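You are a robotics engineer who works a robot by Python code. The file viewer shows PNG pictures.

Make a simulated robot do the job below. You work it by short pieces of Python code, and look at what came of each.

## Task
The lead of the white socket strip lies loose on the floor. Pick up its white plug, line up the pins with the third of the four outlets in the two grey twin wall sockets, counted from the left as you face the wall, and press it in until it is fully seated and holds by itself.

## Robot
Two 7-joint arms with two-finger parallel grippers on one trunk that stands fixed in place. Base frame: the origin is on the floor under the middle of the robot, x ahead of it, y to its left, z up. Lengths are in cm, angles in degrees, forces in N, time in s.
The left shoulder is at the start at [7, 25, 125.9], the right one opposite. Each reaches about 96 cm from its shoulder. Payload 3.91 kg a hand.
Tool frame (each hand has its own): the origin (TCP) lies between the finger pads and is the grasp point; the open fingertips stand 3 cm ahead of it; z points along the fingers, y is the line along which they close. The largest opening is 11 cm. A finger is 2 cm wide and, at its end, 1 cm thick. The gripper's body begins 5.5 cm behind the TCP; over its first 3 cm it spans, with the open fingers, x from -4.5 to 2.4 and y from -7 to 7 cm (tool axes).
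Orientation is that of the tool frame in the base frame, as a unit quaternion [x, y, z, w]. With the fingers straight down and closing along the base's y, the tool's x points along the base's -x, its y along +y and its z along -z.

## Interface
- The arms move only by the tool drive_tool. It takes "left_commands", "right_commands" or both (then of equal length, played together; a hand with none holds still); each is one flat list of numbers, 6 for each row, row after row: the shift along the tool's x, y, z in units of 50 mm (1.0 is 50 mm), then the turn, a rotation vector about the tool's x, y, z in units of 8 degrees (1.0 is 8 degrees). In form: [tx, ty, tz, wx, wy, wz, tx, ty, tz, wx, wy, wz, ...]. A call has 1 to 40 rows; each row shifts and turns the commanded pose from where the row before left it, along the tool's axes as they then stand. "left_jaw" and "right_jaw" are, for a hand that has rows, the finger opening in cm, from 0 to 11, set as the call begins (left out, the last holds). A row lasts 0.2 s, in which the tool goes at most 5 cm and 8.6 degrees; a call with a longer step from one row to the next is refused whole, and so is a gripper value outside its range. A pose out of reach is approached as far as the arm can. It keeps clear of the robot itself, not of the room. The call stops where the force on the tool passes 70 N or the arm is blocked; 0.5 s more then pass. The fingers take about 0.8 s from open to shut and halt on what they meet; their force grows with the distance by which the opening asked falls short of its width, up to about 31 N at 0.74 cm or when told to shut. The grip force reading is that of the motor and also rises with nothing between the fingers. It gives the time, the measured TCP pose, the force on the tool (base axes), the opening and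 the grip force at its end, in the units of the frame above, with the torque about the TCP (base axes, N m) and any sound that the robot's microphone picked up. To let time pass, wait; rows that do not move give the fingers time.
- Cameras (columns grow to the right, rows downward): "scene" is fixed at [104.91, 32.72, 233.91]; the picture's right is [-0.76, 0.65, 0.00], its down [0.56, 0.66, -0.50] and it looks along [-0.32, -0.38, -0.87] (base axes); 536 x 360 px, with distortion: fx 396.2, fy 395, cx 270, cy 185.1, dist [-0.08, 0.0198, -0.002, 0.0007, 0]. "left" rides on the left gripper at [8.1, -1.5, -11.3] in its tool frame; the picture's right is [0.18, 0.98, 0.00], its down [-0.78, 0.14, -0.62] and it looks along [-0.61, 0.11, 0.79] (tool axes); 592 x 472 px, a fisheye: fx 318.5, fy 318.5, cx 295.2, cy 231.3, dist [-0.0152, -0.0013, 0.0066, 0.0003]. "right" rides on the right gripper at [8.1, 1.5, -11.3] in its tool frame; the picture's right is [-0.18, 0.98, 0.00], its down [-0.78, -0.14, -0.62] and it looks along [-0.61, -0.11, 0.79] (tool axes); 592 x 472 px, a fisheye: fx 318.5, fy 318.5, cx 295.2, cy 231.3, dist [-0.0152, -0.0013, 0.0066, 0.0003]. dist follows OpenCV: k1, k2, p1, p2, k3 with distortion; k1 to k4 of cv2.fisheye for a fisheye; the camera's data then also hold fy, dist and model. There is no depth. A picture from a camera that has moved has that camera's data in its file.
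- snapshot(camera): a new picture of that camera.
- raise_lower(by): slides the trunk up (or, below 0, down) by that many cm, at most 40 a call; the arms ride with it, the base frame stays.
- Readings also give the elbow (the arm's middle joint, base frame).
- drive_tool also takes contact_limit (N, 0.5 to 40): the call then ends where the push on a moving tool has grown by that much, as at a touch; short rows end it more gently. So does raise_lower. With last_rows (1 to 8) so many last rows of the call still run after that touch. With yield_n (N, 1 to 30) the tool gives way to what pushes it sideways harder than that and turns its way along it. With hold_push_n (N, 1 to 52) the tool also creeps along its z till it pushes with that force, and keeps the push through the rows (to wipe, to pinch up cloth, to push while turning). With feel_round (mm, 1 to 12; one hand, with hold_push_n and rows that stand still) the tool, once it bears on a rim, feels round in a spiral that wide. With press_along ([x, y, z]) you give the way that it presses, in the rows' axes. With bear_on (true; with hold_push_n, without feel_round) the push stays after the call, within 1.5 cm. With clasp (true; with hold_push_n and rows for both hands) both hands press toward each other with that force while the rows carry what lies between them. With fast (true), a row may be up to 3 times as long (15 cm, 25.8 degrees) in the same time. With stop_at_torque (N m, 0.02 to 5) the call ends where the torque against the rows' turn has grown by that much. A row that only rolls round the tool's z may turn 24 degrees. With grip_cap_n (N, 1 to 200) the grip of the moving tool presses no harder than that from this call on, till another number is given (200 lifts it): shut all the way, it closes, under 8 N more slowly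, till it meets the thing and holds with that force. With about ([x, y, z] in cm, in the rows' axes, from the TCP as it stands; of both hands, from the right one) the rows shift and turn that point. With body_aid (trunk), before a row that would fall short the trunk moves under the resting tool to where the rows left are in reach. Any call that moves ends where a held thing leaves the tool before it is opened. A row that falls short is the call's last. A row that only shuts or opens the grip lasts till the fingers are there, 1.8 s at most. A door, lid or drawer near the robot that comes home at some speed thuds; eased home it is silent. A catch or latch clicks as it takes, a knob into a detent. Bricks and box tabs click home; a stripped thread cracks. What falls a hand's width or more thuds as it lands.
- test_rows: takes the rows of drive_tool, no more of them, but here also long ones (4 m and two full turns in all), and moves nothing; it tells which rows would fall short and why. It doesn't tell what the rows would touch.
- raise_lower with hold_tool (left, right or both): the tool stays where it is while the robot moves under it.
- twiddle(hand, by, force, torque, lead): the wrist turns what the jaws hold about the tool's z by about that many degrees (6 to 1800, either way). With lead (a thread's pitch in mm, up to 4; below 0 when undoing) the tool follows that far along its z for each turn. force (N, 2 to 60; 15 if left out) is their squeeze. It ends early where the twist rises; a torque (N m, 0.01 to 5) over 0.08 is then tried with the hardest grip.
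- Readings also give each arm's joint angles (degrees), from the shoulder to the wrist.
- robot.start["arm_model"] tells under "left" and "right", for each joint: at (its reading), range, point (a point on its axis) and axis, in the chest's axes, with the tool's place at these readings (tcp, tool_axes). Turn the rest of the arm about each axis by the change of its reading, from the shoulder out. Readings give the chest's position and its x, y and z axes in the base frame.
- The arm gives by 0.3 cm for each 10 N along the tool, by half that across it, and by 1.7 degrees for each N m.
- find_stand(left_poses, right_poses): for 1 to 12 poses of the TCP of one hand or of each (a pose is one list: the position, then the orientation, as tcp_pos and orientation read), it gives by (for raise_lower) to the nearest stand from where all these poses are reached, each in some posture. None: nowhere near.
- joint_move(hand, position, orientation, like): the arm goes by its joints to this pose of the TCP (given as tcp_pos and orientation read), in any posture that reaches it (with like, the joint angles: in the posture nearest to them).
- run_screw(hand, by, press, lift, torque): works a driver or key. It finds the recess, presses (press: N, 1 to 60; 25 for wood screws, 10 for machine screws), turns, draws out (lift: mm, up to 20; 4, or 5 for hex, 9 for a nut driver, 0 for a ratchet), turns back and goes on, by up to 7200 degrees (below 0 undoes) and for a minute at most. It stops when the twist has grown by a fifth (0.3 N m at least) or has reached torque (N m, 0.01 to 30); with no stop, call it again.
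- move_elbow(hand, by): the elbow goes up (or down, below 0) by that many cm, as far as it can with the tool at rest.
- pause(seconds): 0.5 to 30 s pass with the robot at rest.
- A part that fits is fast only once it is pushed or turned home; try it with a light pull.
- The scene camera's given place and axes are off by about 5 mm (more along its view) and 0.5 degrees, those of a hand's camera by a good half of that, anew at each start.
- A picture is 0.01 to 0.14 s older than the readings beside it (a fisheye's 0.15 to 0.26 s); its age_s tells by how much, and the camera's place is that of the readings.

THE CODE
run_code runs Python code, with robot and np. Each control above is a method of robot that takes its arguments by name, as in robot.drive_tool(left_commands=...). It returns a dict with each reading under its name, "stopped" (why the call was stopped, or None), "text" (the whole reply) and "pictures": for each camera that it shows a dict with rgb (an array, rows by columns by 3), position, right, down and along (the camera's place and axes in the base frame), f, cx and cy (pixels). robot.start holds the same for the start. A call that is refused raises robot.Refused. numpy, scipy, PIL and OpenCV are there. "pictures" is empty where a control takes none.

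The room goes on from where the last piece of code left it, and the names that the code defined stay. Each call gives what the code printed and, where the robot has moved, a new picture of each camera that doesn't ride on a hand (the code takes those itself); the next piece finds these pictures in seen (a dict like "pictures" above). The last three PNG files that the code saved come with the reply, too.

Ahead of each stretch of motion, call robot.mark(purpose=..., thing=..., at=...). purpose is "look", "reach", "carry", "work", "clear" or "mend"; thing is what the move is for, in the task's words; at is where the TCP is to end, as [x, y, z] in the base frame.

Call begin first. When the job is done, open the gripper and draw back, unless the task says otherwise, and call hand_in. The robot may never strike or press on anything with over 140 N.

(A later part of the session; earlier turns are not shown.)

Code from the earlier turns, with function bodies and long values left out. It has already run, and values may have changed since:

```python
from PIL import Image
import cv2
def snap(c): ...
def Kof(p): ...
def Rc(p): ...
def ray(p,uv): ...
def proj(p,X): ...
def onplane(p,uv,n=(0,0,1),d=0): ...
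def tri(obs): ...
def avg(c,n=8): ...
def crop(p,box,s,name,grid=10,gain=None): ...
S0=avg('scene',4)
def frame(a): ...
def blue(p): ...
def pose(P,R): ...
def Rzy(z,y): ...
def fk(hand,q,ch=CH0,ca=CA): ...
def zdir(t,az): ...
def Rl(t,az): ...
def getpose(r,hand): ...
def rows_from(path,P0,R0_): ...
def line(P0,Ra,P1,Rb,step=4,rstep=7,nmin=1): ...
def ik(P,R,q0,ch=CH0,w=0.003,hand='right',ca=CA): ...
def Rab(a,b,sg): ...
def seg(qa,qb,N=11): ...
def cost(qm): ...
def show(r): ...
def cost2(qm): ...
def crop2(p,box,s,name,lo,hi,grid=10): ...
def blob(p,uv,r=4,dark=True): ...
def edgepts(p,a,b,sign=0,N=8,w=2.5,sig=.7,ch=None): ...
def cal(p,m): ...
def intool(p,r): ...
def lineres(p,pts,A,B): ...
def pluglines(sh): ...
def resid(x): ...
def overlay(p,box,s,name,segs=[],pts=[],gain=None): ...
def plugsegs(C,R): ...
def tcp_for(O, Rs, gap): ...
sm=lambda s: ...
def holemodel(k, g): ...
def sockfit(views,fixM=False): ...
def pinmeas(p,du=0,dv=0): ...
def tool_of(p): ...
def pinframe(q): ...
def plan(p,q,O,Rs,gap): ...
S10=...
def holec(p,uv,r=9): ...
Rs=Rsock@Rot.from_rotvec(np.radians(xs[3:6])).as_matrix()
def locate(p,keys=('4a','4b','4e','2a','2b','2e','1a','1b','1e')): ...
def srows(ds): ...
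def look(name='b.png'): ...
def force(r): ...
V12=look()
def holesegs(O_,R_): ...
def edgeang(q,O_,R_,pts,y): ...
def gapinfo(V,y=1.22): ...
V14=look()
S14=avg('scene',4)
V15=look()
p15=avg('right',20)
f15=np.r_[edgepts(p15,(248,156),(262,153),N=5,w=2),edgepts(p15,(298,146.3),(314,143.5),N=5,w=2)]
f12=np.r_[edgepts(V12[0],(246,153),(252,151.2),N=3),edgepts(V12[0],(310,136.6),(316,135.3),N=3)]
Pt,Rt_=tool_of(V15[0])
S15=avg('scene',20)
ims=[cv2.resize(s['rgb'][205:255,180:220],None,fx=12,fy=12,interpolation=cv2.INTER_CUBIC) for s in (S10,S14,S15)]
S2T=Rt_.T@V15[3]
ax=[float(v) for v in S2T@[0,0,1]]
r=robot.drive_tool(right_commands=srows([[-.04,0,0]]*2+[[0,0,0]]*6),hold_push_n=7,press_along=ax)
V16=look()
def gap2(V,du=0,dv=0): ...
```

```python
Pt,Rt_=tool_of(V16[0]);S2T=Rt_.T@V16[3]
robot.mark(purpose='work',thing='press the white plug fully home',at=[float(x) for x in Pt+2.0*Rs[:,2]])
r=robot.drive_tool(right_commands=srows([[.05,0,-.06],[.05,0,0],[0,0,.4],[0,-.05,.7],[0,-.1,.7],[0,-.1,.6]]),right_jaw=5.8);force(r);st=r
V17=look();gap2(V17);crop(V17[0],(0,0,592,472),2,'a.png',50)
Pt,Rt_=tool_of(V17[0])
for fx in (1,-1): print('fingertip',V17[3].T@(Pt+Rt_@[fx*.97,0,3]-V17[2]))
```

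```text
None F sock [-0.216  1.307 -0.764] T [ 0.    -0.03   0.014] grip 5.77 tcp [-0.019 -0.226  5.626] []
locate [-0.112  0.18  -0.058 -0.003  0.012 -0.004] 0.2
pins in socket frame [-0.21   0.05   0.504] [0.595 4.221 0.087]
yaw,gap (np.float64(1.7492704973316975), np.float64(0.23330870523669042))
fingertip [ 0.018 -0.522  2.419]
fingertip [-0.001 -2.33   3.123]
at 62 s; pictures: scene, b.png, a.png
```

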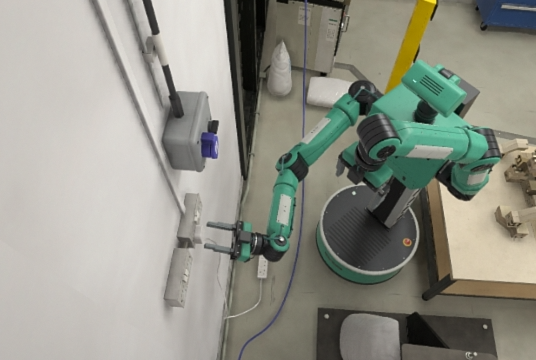

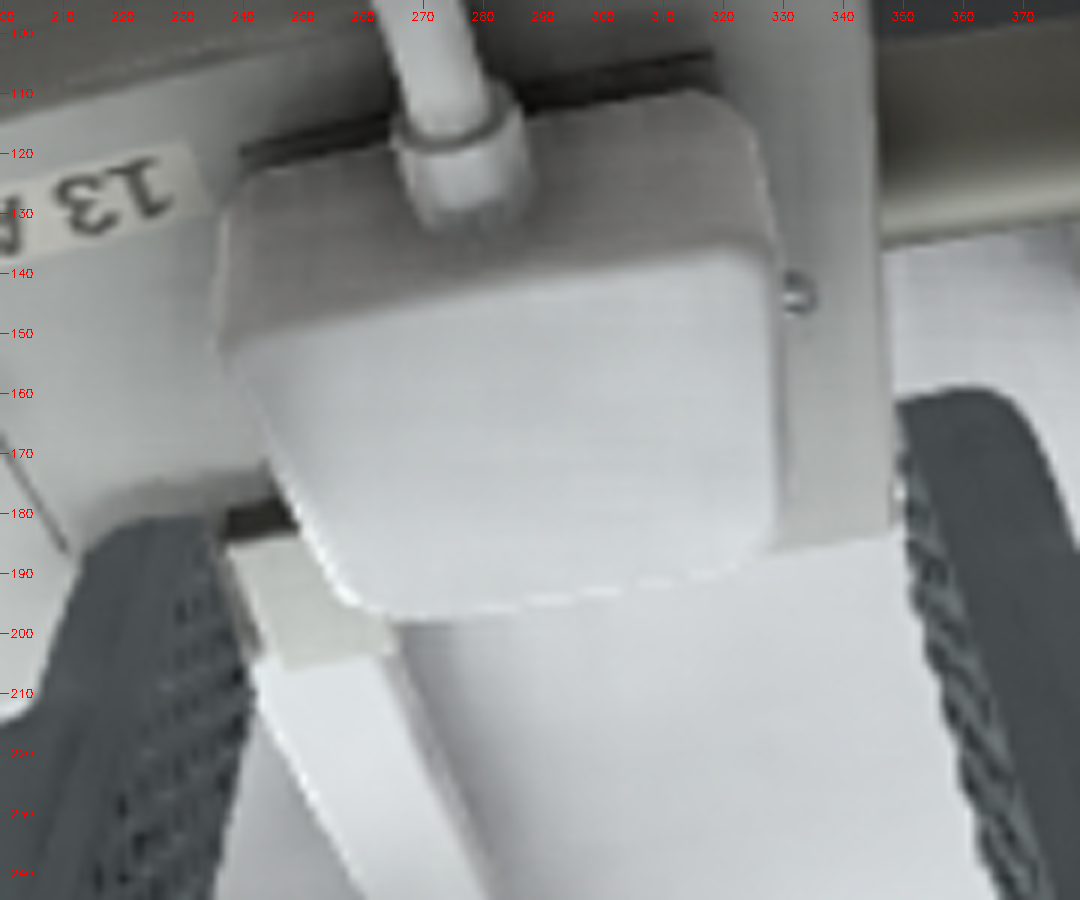

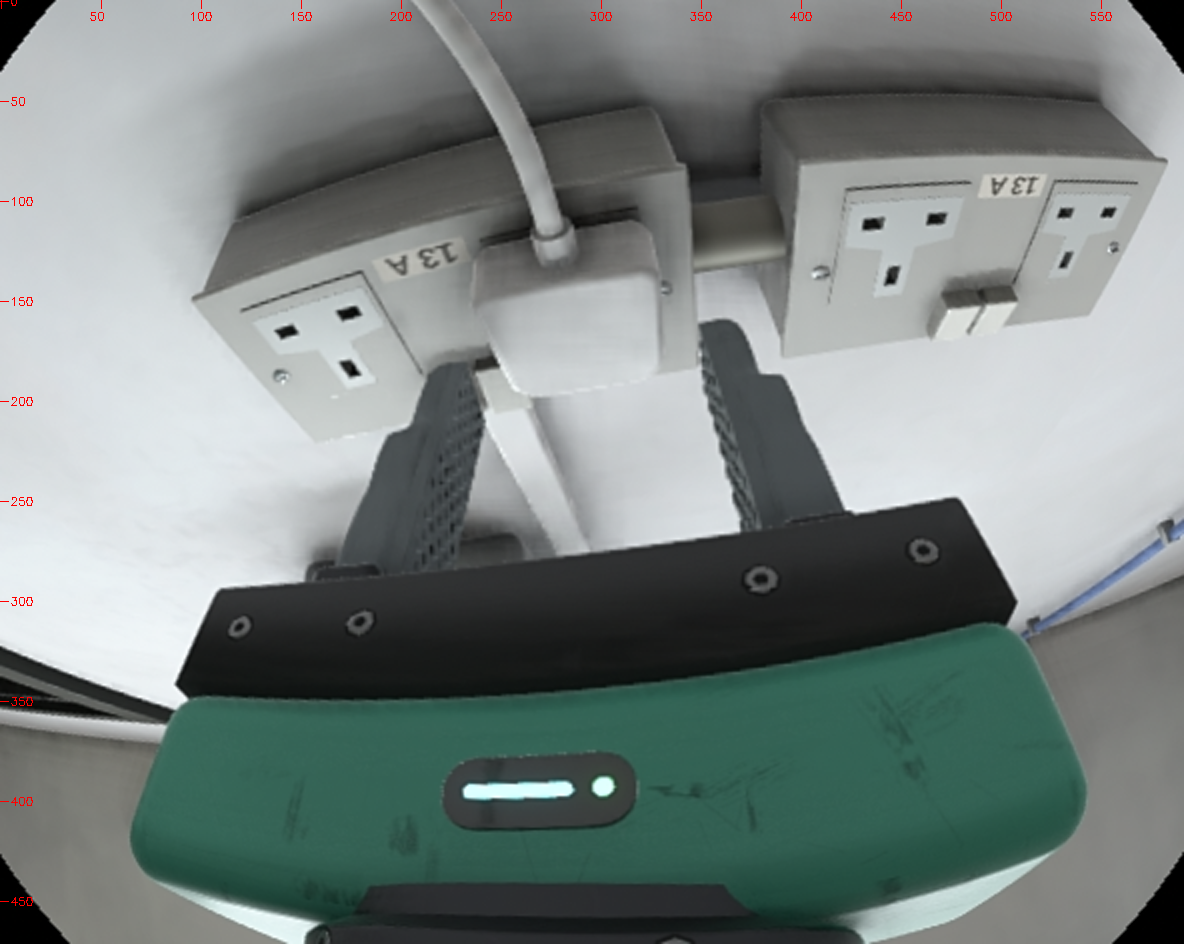

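```python
S2T=Rt_.T@V17[3];ax=[float(v) for v in S2T@[0,0,-1]]
r=robot.drive_tool(right_commands=srows([[0,-.08,0]]*4),right_jaw=0);force(r)
r=robot.drive_tool(right_commands=[0.]*6*11,hold_push_n=40,press_along=ax);force(r);st=r
V18=look();gap2(V18)
Pt,Rt_=tool_of(V18[0])
for fx in (1,-1): print('fingertip',V18[3].T@(Pt+Rt_@[fx*.97,0,3]-V18[2]))
S18=avg('scene',12);crop(S18,(160,190,260,270),10,'c.png',10)
```

```text
None F sock [0.283 0.001 0.001] T [-0.007 -0.     0.007] grip 0.0 tcp [-0.145 -0.436  5.581] []
None F sock [-15.548   8.39   42.199] T [ 0.189  0.461 -0.044] grip 0.0 tcp [-0.037 -0.589  4.936] []
locate [ 0.057  0.128 -0.033 -0.024 -0.114  0.047] 0.28
pins in socket frame [-0.135 -0.377 -0.041] [ 0.527  4.616 -0.023]
yaw,gap (np.float64(-0.23945919389727738), np.float64(0.19708024838317945))
fingertip [ 0.105 -0.948  1.873]
fingertip [ 0.087 -2.754  2.579]
at 65 s; pictures: scene, b.png, c.png
```

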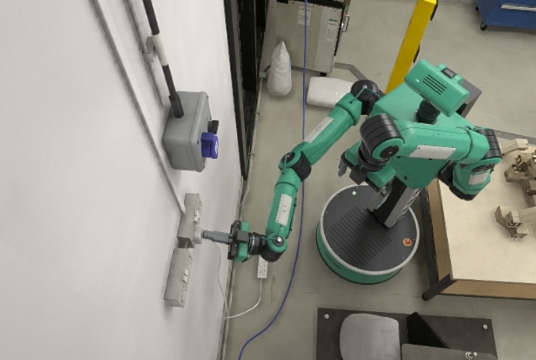

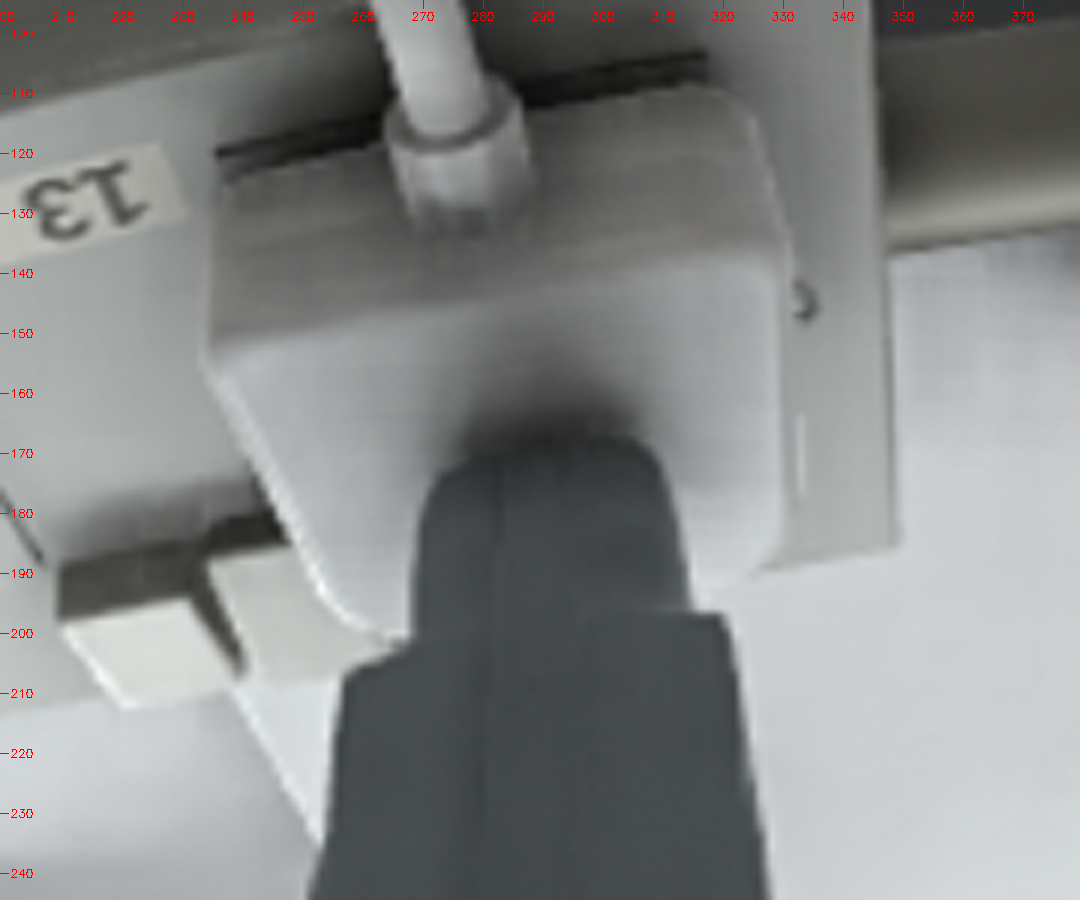

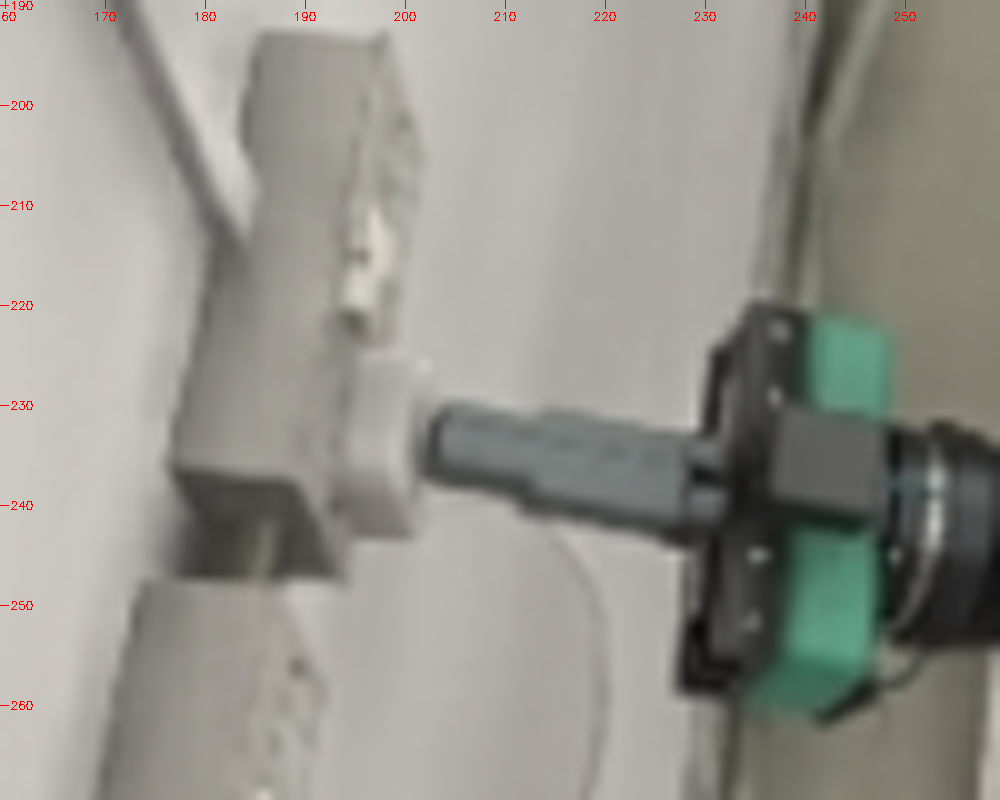

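```python
S2T=Rt_.T@V18[3]
robot.mark(purpose='clear',thing='white plug',at=[float(x) for x in Pt+13*Rs[:,2]])
r=robot.drive_tool(right_commands=srows([[-.12,.06,.6],[-.12,.06,.8],[0,0,1.4]]));force(r)
r=robot.drive_tool(right_commands=srows([[0,0,z] for z in (2,2.8,2.8,2.4,1.5)]),right_jaw=11);force(r);st=r
V19=look();gap2(V19);crop(V19[0],(0,0,592,472),2,'a.png',50)
S19=avg('scene',12)
Image.fromarray(np.hstack([cv2.resize(s['rgb'][180:360,150:320],None,fx=5,fy=5,interpolation=cv2.INTER_CUBIC) for s in (S0,S19)])).save('c.png')
crop(V19[0],(120,0,340,160),5,'b.png',20)
```

```text
None F sock [-0.352  0.311 -1.2  ] T [ 0.014  0.04  -0.014] grip 0.0 tcp [-0.471 -0.325  5.426] []
None F sock [-0.206 -0.79  -1.07 ] T [-0.021 -0.01  -0.05 ] grip 11.0 tcp [-0.605 -0.29  17.129] []
locate [-0.139  0.188  0.002 -0.044  0.037  0.055] 0.34
pins in socket frame [-0.517 -0.027 11.968] [ 0.688  3.927 -0.181]
yaw,gap (np.float64(-0.23465213078617603), np.float64(0.30214832781372825))
at 69 s; pictures: scene, a.png, c.png, b.png
```

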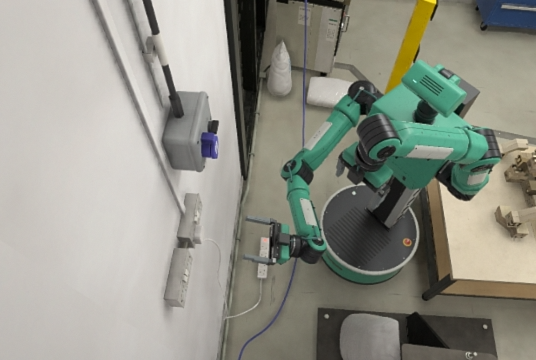

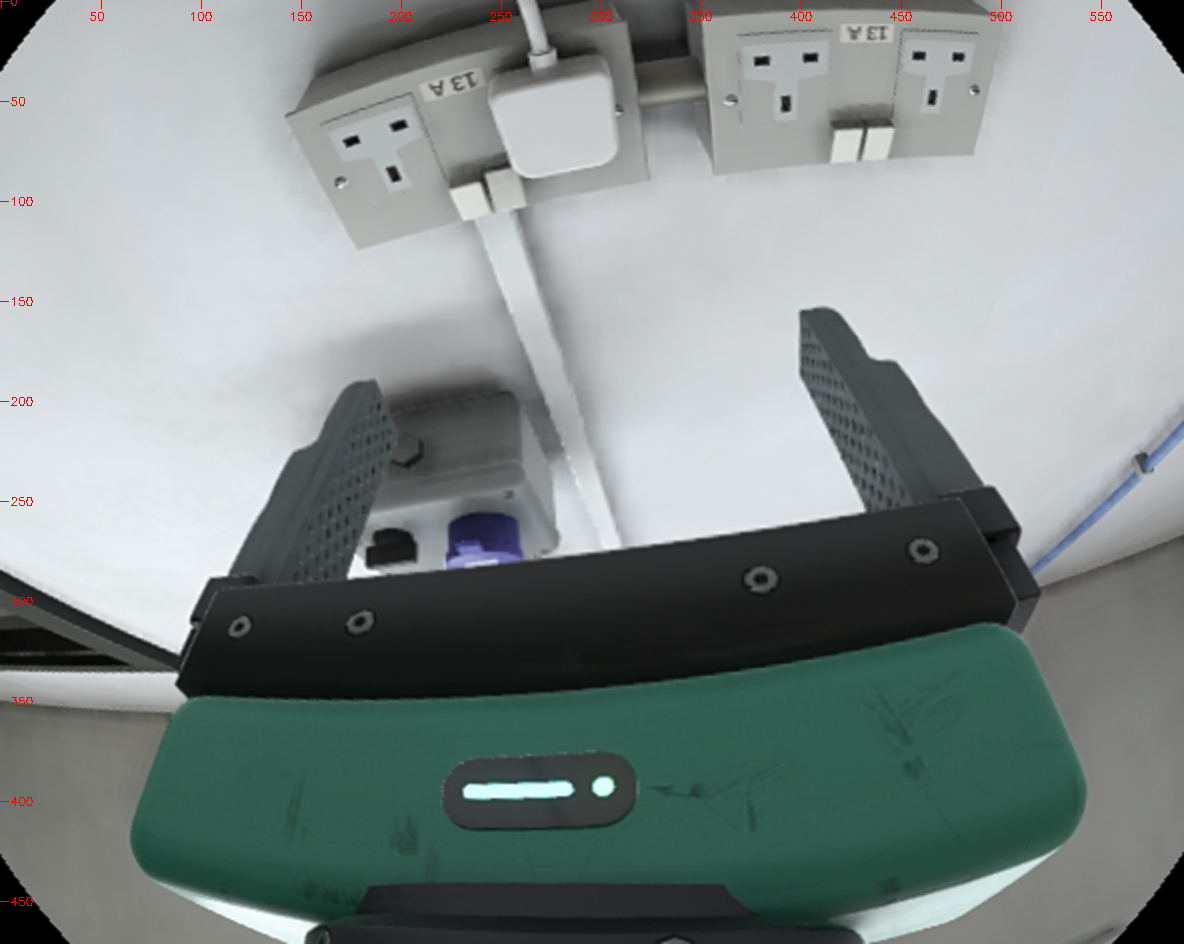

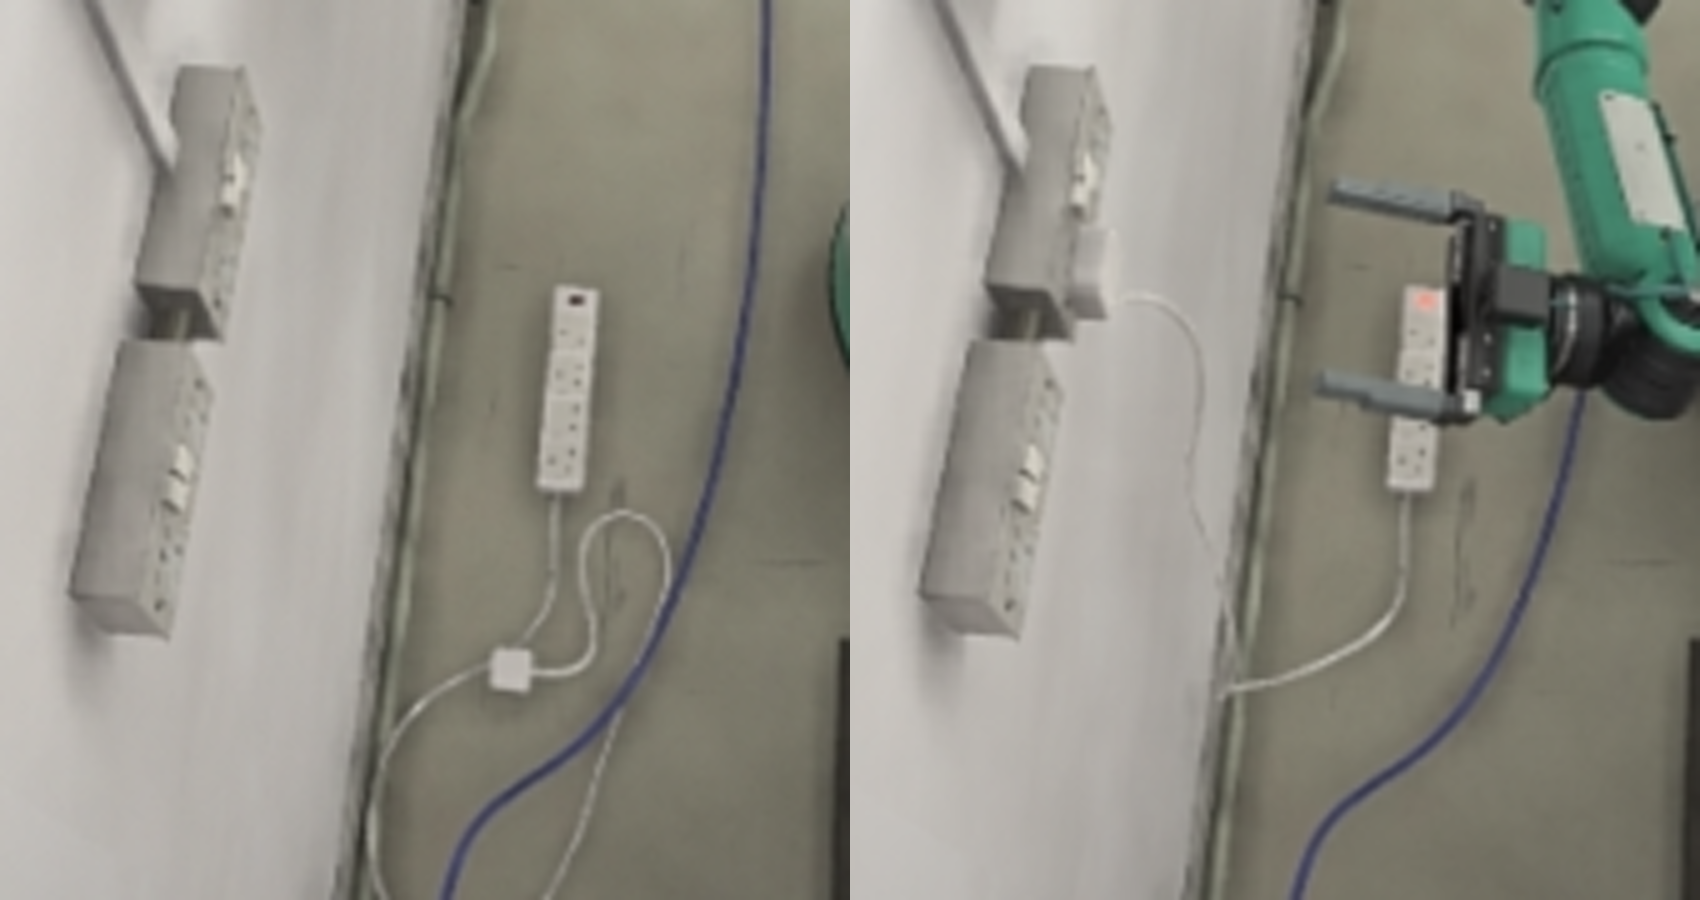

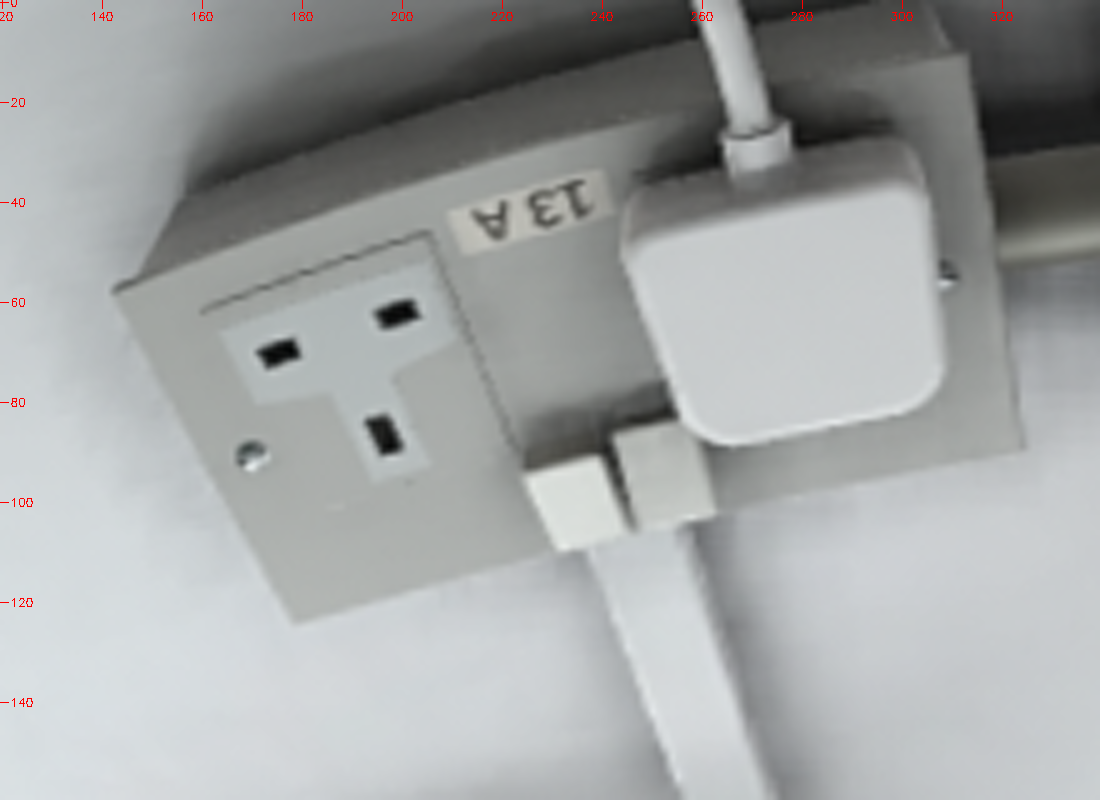

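Request:
hand_in()

```text
Handed in.
```

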